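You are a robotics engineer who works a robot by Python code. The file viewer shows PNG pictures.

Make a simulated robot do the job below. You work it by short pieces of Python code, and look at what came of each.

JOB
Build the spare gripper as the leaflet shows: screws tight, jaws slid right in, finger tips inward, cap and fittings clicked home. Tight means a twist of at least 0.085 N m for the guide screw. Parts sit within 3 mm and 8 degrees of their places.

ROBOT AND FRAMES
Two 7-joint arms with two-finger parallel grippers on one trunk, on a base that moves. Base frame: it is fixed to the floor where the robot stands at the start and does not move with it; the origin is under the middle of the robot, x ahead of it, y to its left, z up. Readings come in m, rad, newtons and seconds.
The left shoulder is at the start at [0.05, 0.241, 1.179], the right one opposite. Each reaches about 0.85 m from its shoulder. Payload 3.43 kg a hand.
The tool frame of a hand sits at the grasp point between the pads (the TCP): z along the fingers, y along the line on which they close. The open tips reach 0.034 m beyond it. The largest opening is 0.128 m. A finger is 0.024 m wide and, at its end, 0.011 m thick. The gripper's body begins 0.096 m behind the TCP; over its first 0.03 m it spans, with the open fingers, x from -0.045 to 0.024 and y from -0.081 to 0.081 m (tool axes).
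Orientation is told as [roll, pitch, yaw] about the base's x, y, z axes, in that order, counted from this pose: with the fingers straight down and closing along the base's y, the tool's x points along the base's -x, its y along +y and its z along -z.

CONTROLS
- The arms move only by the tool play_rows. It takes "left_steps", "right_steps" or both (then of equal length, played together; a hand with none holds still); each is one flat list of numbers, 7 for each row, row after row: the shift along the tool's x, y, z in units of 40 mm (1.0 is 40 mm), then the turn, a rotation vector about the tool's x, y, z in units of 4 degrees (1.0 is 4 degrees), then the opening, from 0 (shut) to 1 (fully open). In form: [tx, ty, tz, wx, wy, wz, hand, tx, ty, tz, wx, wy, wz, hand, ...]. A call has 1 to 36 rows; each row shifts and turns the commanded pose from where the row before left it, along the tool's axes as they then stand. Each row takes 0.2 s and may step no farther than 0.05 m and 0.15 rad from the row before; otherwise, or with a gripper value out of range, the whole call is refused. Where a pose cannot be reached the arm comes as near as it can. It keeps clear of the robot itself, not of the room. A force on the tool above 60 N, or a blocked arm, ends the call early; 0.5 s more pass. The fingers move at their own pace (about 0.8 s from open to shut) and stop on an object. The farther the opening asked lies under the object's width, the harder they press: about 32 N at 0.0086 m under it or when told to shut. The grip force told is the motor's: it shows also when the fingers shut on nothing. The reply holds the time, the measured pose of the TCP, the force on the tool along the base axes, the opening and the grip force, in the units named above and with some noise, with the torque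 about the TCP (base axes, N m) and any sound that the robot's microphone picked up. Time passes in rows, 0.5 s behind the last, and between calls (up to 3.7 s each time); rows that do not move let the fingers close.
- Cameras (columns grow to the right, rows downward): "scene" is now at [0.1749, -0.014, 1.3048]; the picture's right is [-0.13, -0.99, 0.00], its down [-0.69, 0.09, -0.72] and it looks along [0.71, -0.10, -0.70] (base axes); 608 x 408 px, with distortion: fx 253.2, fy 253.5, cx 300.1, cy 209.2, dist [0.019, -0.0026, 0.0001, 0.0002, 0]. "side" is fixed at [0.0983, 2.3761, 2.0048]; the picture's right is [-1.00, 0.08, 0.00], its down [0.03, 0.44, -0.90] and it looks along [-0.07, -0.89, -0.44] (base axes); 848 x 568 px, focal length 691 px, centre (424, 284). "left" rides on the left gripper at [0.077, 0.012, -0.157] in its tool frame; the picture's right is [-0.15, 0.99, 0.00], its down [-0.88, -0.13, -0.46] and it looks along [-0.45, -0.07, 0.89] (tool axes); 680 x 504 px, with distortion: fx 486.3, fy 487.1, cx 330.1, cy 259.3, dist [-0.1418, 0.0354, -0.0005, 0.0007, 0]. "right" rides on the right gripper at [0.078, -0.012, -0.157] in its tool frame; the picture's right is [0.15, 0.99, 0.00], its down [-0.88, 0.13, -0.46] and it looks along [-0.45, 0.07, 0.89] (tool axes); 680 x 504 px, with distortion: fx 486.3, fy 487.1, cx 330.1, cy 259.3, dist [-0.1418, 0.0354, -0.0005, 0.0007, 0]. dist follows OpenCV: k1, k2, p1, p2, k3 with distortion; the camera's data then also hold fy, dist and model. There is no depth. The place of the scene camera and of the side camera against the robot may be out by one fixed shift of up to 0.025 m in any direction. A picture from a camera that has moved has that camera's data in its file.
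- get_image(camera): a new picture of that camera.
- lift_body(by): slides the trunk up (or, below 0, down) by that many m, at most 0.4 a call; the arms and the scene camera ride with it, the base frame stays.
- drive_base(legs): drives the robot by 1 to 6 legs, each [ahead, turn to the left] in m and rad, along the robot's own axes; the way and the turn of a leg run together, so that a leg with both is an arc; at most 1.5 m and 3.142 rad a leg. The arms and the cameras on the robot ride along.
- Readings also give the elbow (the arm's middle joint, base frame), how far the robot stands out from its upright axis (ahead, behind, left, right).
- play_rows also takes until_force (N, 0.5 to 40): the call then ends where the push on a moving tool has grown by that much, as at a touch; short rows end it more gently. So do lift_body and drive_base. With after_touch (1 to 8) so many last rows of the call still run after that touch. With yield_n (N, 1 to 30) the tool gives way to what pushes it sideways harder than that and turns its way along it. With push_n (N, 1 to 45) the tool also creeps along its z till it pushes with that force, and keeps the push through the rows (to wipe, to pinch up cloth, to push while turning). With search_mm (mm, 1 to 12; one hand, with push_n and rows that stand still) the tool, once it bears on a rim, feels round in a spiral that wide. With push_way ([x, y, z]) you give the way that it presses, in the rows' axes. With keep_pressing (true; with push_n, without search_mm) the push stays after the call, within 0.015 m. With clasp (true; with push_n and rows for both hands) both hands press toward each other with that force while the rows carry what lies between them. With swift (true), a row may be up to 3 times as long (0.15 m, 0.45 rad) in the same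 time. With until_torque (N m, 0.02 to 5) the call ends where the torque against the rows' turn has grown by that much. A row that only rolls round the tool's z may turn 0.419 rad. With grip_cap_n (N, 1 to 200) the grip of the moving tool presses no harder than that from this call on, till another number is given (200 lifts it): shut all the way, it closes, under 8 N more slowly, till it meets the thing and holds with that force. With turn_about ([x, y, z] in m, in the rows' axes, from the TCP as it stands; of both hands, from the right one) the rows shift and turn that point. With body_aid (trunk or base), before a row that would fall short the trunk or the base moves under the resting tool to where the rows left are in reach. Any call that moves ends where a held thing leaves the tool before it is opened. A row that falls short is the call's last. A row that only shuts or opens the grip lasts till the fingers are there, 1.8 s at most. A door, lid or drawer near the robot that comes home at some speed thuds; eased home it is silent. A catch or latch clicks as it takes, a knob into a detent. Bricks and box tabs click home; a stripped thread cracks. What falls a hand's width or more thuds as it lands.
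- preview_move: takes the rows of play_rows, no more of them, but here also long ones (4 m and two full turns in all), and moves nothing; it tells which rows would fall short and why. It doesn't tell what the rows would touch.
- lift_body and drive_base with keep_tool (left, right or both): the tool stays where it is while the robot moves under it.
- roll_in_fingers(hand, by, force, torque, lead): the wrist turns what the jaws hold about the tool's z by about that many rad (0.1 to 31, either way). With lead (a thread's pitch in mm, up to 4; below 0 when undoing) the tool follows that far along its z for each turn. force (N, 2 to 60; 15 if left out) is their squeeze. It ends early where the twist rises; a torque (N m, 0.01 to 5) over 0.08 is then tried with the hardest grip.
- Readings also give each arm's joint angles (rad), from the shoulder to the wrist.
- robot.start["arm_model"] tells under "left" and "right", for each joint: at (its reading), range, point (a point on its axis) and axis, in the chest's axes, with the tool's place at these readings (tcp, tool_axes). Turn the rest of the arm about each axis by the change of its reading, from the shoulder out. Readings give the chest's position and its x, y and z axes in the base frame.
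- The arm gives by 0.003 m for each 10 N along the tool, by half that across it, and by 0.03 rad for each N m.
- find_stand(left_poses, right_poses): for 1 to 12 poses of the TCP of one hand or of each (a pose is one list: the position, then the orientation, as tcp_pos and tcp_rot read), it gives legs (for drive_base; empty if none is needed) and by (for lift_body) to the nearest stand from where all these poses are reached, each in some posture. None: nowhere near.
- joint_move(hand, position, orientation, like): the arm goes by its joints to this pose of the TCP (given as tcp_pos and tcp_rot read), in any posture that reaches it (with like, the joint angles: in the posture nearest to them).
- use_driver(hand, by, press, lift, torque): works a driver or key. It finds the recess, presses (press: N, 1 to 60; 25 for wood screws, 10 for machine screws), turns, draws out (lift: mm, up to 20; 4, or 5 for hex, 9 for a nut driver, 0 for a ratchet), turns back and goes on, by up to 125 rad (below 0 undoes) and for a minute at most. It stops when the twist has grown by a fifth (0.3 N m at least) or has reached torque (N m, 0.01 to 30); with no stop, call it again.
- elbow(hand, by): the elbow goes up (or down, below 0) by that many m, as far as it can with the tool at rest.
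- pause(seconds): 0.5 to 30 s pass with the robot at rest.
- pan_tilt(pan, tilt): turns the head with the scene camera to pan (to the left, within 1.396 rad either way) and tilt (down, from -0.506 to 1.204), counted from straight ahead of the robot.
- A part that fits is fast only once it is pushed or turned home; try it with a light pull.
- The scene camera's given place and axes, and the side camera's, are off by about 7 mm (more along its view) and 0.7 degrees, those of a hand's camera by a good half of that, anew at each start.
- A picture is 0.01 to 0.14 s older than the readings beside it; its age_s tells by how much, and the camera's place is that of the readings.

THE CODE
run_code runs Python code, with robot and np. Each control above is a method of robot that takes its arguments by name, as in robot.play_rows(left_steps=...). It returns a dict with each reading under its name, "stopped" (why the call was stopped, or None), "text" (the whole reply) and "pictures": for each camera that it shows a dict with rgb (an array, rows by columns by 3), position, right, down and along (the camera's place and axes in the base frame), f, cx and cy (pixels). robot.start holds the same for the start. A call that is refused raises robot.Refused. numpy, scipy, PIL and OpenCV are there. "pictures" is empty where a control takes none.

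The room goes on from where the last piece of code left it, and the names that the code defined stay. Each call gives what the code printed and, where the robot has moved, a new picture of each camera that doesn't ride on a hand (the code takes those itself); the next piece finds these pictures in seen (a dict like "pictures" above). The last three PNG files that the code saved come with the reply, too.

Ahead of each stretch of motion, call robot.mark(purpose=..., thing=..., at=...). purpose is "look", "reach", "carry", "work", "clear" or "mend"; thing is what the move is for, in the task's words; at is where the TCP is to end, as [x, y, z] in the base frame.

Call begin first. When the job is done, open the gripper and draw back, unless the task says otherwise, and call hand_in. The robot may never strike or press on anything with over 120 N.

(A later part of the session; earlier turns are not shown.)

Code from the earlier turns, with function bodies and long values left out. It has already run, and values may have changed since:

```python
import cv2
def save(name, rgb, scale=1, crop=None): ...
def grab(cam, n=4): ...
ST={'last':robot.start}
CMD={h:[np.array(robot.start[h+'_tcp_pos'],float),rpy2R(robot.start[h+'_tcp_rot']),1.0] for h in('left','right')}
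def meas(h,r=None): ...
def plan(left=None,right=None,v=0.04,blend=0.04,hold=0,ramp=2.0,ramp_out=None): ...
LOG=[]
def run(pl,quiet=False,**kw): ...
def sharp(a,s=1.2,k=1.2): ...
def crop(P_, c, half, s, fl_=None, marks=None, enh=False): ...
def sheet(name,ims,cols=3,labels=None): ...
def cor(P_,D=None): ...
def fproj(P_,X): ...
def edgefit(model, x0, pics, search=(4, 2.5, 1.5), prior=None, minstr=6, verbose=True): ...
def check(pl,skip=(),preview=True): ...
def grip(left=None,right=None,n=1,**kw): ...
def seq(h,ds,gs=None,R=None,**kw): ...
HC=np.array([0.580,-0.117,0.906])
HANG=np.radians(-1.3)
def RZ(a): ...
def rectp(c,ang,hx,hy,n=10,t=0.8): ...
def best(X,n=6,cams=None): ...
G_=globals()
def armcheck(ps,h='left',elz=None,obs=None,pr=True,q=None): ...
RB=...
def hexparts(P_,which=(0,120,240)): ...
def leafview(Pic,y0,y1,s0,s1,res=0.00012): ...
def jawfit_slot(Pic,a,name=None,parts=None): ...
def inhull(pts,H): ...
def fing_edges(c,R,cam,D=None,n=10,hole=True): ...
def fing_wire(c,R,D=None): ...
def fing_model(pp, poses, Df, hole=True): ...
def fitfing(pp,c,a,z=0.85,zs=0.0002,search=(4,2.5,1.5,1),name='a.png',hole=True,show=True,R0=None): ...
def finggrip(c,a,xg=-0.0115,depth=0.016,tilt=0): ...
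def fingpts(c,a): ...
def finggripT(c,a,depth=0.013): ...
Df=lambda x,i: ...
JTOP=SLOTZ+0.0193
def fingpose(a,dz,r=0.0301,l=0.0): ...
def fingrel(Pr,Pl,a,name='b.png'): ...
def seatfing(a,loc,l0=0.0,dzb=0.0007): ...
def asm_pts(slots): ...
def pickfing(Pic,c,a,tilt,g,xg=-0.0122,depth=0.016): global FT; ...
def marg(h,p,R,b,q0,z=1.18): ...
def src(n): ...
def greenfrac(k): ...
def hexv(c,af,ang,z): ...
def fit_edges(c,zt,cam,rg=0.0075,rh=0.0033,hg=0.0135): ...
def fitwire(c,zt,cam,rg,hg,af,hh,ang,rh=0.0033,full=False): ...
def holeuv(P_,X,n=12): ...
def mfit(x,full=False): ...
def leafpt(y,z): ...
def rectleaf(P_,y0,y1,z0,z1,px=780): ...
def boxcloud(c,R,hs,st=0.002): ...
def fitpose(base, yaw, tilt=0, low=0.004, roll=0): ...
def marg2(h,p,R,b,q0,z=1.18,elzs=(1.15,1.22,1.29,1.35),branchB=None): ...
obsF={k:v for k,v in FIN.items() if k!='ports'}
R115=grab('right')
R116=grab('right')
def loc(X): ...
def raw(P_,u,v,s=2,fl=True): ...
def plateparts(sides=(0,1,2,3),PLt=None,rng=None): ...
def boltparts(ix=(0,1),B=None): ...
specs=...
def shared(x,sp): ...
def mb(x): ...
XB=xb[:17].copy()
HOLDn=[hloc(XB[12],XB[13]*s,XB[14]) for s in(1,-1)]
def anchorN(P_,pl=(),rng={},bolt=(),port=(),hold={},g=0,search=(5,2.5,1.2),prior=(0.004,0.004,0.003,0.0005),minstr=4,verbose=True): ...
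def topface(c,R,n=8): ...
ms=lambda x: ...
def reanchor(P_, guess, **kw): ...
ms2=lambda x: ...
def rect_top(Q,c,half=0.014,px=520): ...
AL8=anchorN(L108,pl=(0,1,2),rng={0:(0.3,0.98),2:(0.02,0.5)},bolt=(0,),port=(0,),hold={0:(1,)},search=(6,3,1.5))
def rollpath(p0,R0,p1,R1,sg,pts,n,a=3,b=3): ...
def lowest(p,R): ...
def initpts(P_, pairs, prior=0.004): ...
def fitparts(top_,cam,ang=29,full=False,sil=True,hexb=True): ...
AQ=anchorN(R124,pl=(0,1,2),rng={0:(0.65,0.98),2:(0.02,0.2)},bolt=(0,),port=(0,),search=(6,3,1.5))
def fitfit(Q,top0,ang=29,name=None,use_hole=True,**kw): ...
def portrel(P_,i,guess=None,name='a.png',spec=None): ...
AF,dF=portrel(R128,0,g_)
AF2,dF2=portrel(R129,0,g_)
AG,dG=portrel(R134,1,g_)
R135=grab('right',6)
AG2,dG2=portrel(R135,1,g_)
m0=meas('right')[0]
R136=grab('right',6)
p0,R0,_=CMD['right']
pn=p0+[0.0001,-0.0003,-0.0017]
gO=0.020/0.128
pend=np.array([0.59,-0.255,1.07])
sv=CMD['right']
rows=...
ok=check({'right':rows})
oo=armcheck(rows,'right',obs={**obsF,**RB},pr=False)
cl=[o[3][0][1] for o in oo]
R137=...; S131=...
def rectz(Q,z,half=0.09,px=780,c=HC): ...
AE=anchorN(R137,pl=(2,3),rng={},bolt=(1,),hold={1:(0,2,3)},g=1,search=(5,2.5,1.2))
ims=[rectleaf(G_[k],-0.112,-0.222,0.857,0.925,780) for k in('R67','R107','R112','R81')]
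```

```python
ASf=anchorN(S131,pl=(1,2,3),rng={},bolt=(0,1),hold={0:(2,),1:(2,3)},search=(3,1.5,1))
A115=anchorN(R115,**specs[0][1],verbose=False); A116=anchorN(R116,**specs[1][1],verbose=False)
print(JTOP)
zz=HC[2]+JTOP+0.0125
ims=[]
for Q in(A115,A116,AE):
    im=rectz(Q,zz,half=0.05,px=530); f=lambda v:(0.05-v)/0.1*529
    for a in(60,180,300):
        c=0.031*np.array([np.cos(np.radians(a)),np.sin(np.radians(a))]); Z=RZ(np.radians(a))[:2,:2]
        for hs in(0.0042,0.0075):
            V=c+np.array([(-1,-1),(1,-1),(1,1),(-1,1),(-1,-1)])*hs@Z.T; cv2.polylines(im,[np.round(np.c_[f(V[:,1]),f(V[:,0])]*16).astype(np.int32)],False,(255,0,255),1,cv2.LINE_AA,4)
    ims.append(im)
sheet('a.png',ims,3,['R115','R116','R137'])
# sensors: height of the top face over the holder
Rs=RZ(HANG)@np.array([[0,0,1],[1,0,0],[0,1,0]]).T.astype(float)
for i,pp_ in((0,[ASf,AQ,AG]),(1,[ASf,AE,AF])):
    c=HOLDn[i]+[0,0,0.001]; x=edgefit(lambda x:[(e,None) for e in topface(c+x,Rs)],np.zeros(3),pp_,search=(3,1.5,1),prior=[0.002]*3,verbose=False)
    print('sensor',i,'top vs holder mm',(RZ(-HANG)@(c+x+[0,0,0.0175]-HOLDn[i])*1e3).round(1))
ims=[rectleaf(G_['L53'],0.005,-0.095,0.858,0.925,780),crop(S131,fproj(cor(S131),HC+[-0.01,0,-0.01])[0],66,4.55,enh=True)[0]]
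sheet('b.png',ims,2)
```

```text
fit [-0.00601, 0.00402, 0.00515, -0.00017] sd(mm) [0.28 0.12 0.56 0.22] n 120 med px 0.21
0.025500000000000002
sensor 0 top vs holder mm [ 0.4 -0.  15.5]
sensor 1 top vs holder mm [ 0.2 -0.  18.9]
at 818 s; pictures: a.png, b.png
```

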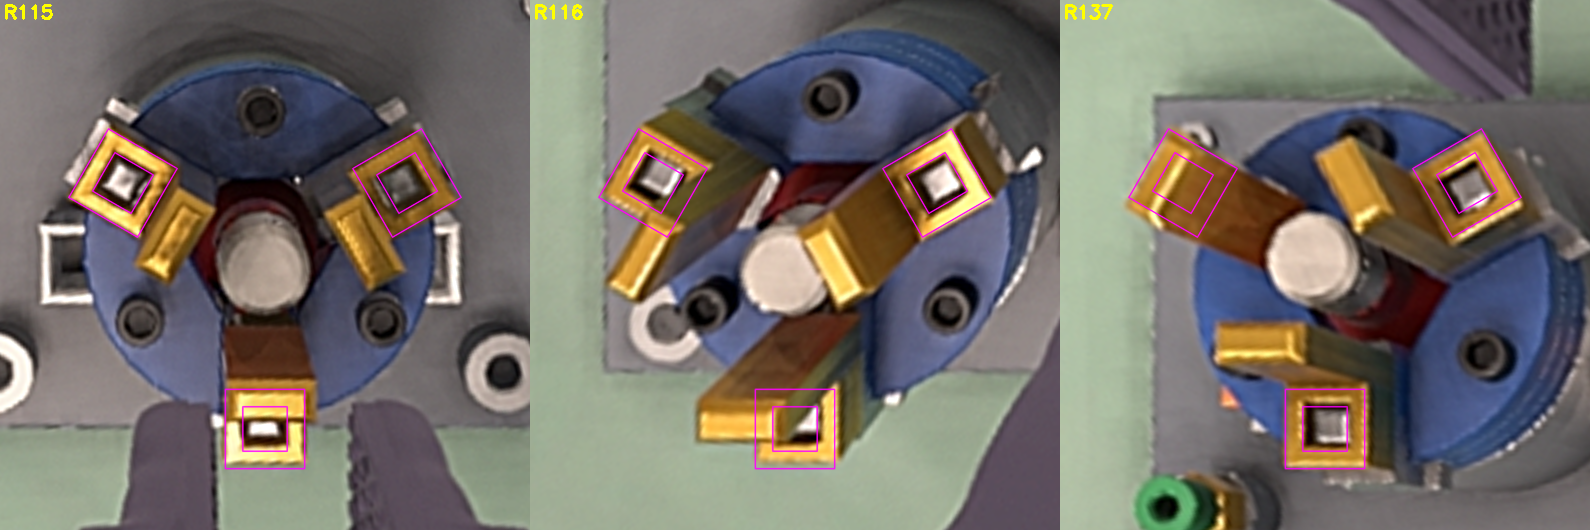

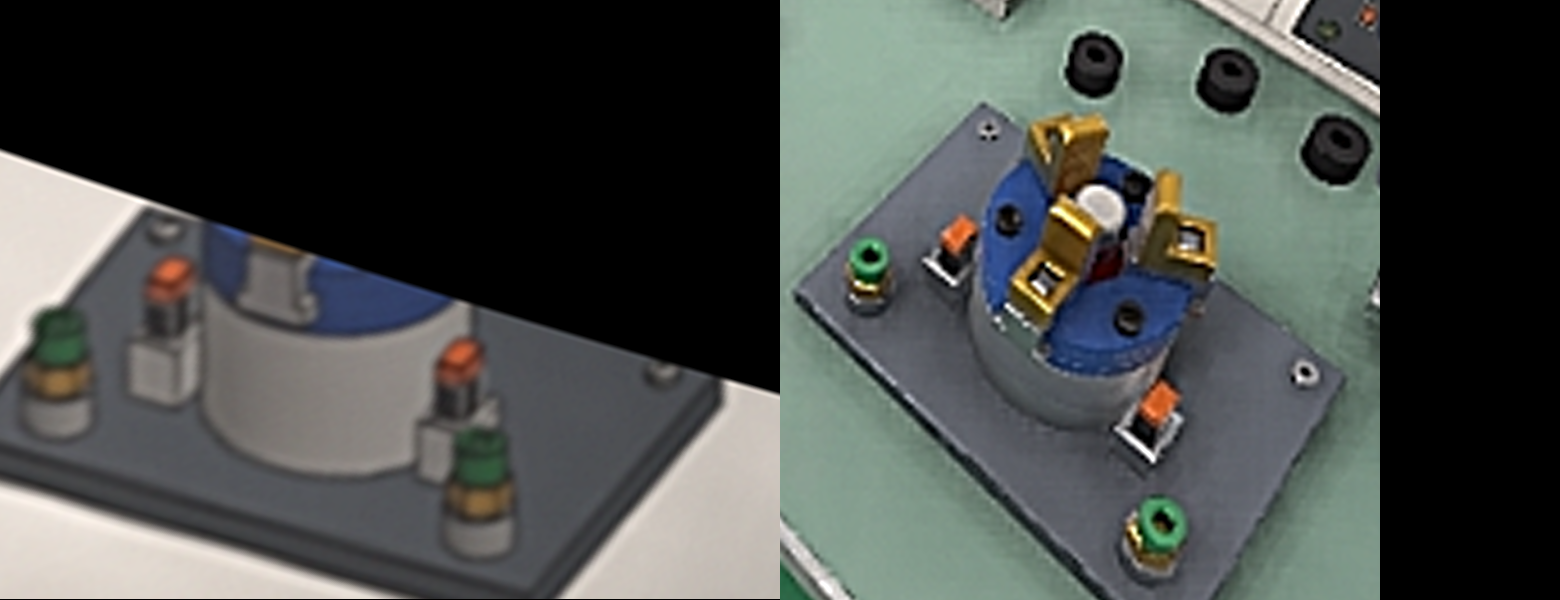

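```python
Dn=grab('side',8); D0_=robot.start['pictures']['side']['rgb']
a=D0_[150:470,0:340]; b_=Dn['rgb'][150:470,0:340]
sheet('c.png',[cv2.resize(x,None,fx=2.4,fy=2.4,interpolation=cv2.INTER_CUBIC) for x in(a,b_)],2,['start','now'])
r=ST['last']; print(r['left_gripper_width'],r['right_gripper_width'],r['left_tcp_pos'],r['right_tcp_pos'])
print([ (l.get('time_s'),[t for t in l['text'].split('\n') if t.startswith('heard')]) for l in LOG if 'heard' in l.get('text','')])
```

```text
0.0169 0.128 [0.2534, 0.1733, 1.0297] [0.59, -0.255, 1.0697]
[(584.5, ['heard: snap']), (798.7, ['heard: snap']), (813.1, ['heard: snap'])]
at 818 s; pictures: c.png
```

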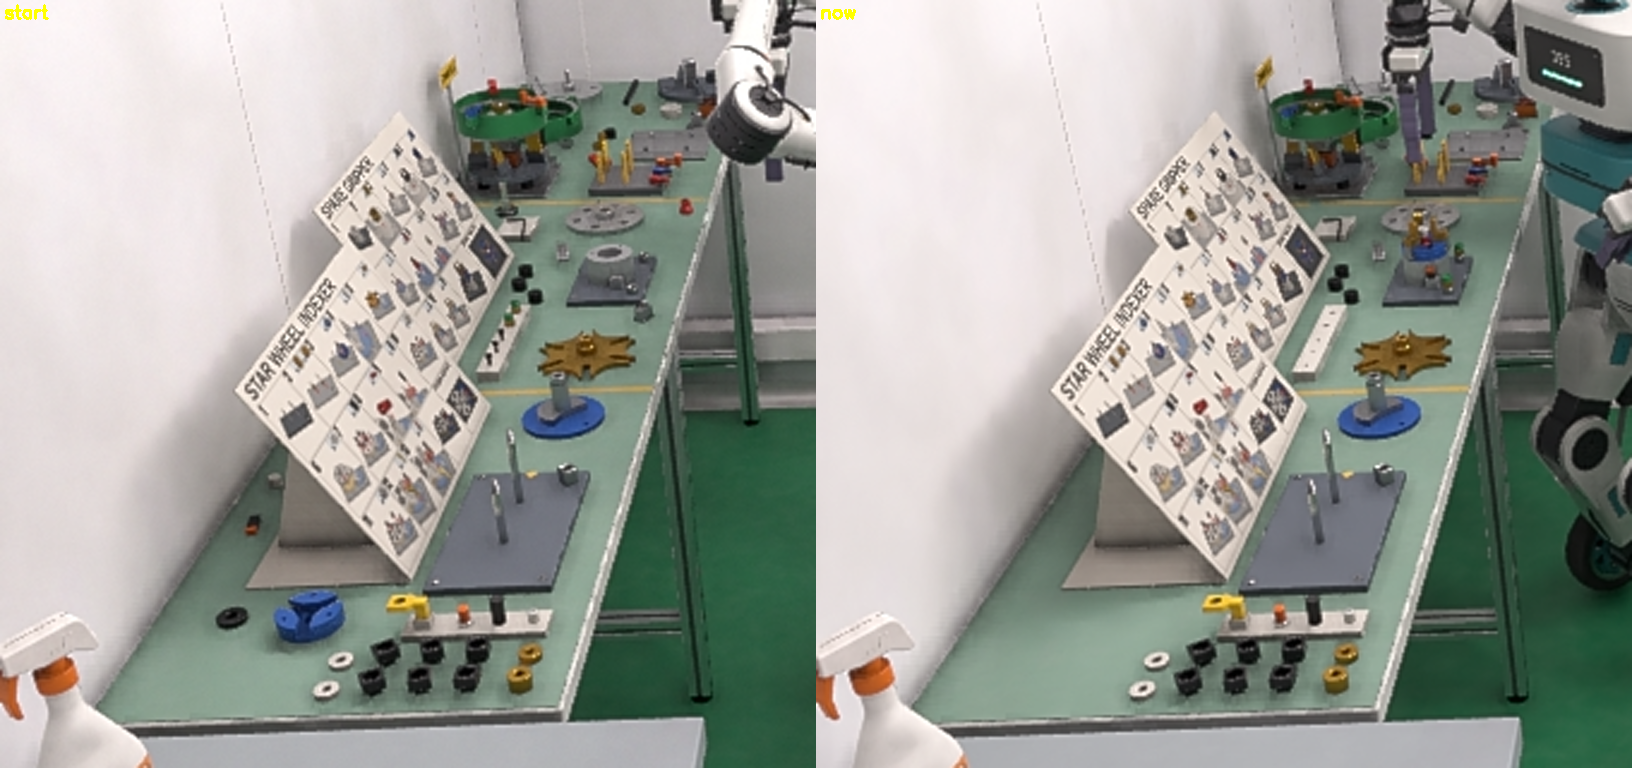

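```python
ims=[]
for i,Q,nm in((0,AL8,'L108'),(0,AG2,'R135'),(1,AF2,'R129'),(1,AE,'R137')):
    m=lambda x:[(e,) for e in topface(HOLDn[i]+[0,0,x[0]-0.0175],Rs)]
    h_=edgefit(m,[0.0188],[Q],search=(3,1.5,1),verbose=False)[0]; print(nm,'sensor',i,'stands out mm',round(h_*1e3,1))
    hf=0.025*Q['f']/np.linalg.norm(Q['position']-HOLDn[i])
    mk=[fproj(Q,e[0]) for e in m([0.0188])]+[fproj(Q,e) for e in rectp(HOLDn[i],HANG,XB[15],XB[16])]
    ims.append(crop(Q,fproj(Q,HOLDn[i]+[0,0,0.005])[0],hf,200/hf,fl_=True,marks=mk,enh=True)[0][:398,:398])
sheet('a.png',ims,4,['L108','R135','R129','R137'])
sheet('b.png',[rectleaf(G_[k],-0.005,-0.045,0.865,0.905,520) for k in('L53','R106','R125')],3)
```

```text
L108 sensor 0 stands out mm 18.6
R135 sensor 0 stands out mm 16.0
R129 sensor 1 stands out mm 18.9
R137 sensor 1 stands out mm 19.4
at 818 s; pictures: a.png, b.png
```

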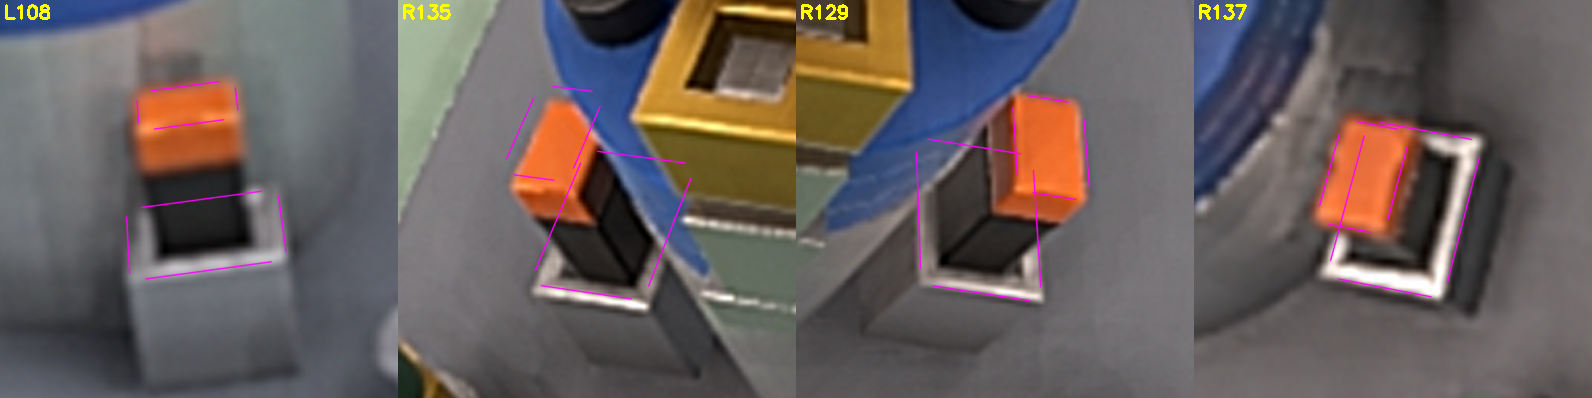

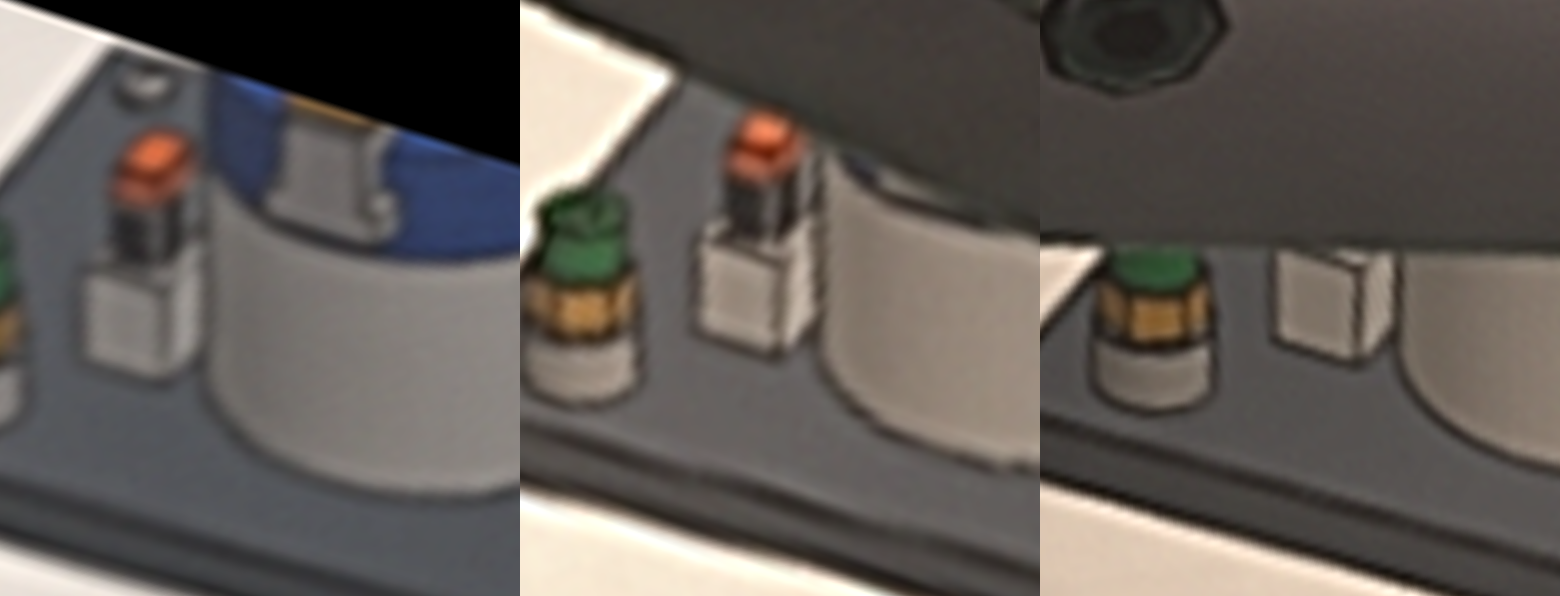

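```python
robot.mark(purpose='clear',thing='spare gripper',at=meas('left')[0].round(3).tolist())
r=grip(left=1.0)
S132=grab('scene',8); R138=grab('right',6)
sheet('a.png',[crop(R138,fproj(cor(R138),HC+[-0.01,0,0])[0],130,3.03,enh=True)[0],crop(S132,fproj(cor(S132),HC+[-0.01,0,-0.01])[0],66,5.97,enh=True)[0]],2)
```

```text
left pos [0.2536 0.1733 1.0298] rpy [ -0.1 -42.3 -51.6] err mm [0.3 0.7 0.2] F [0.2, 0.8, -0.7] T [-0.03, 0.0, -0.01] w 0.1279 gf 0.0
  t 819.2 stopped: None | base [0.2354, -0.2986, 0.713] chest z 1.1815 ["left joints allow a turn about the tool's z of: [4.712, -2.269]", 'stops so far: 3']
at 819 s; pictures: scene, side, a.png
```

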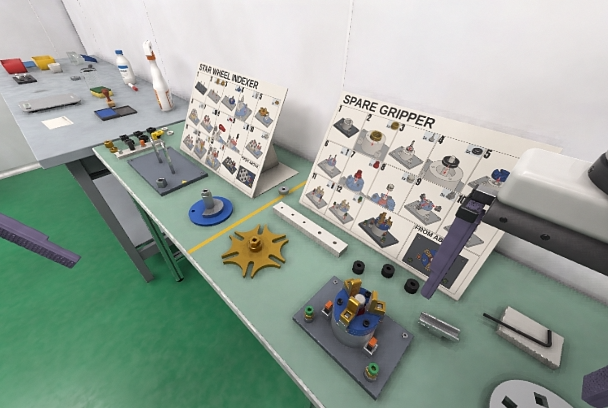

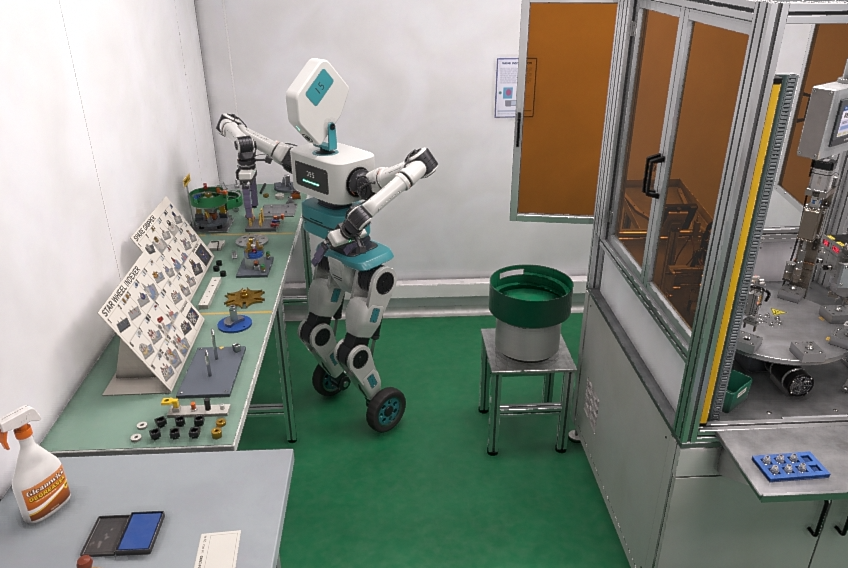

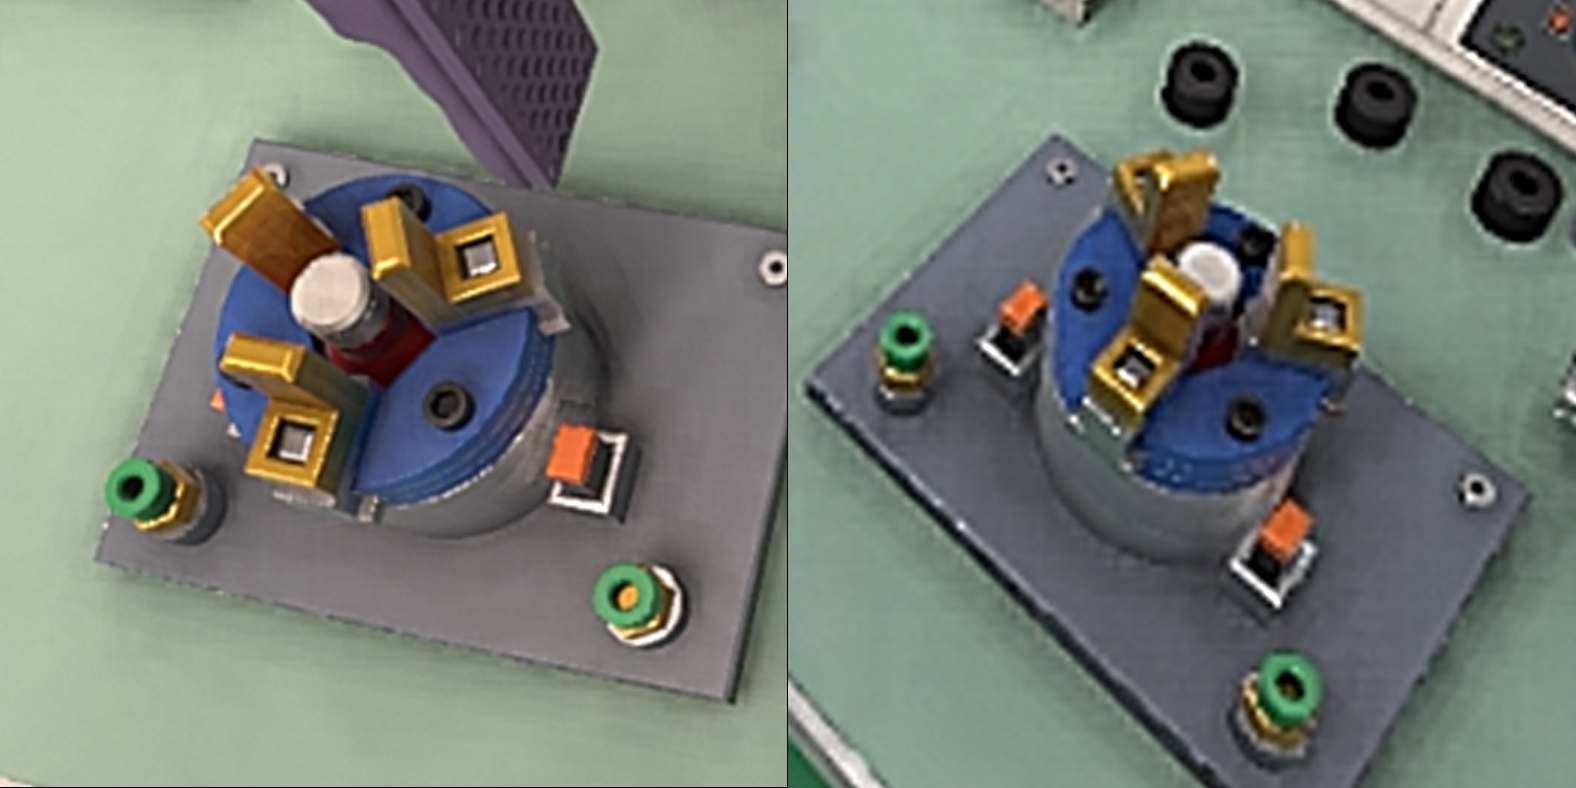

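Request:
hand_in()

```text
Handed in.
```

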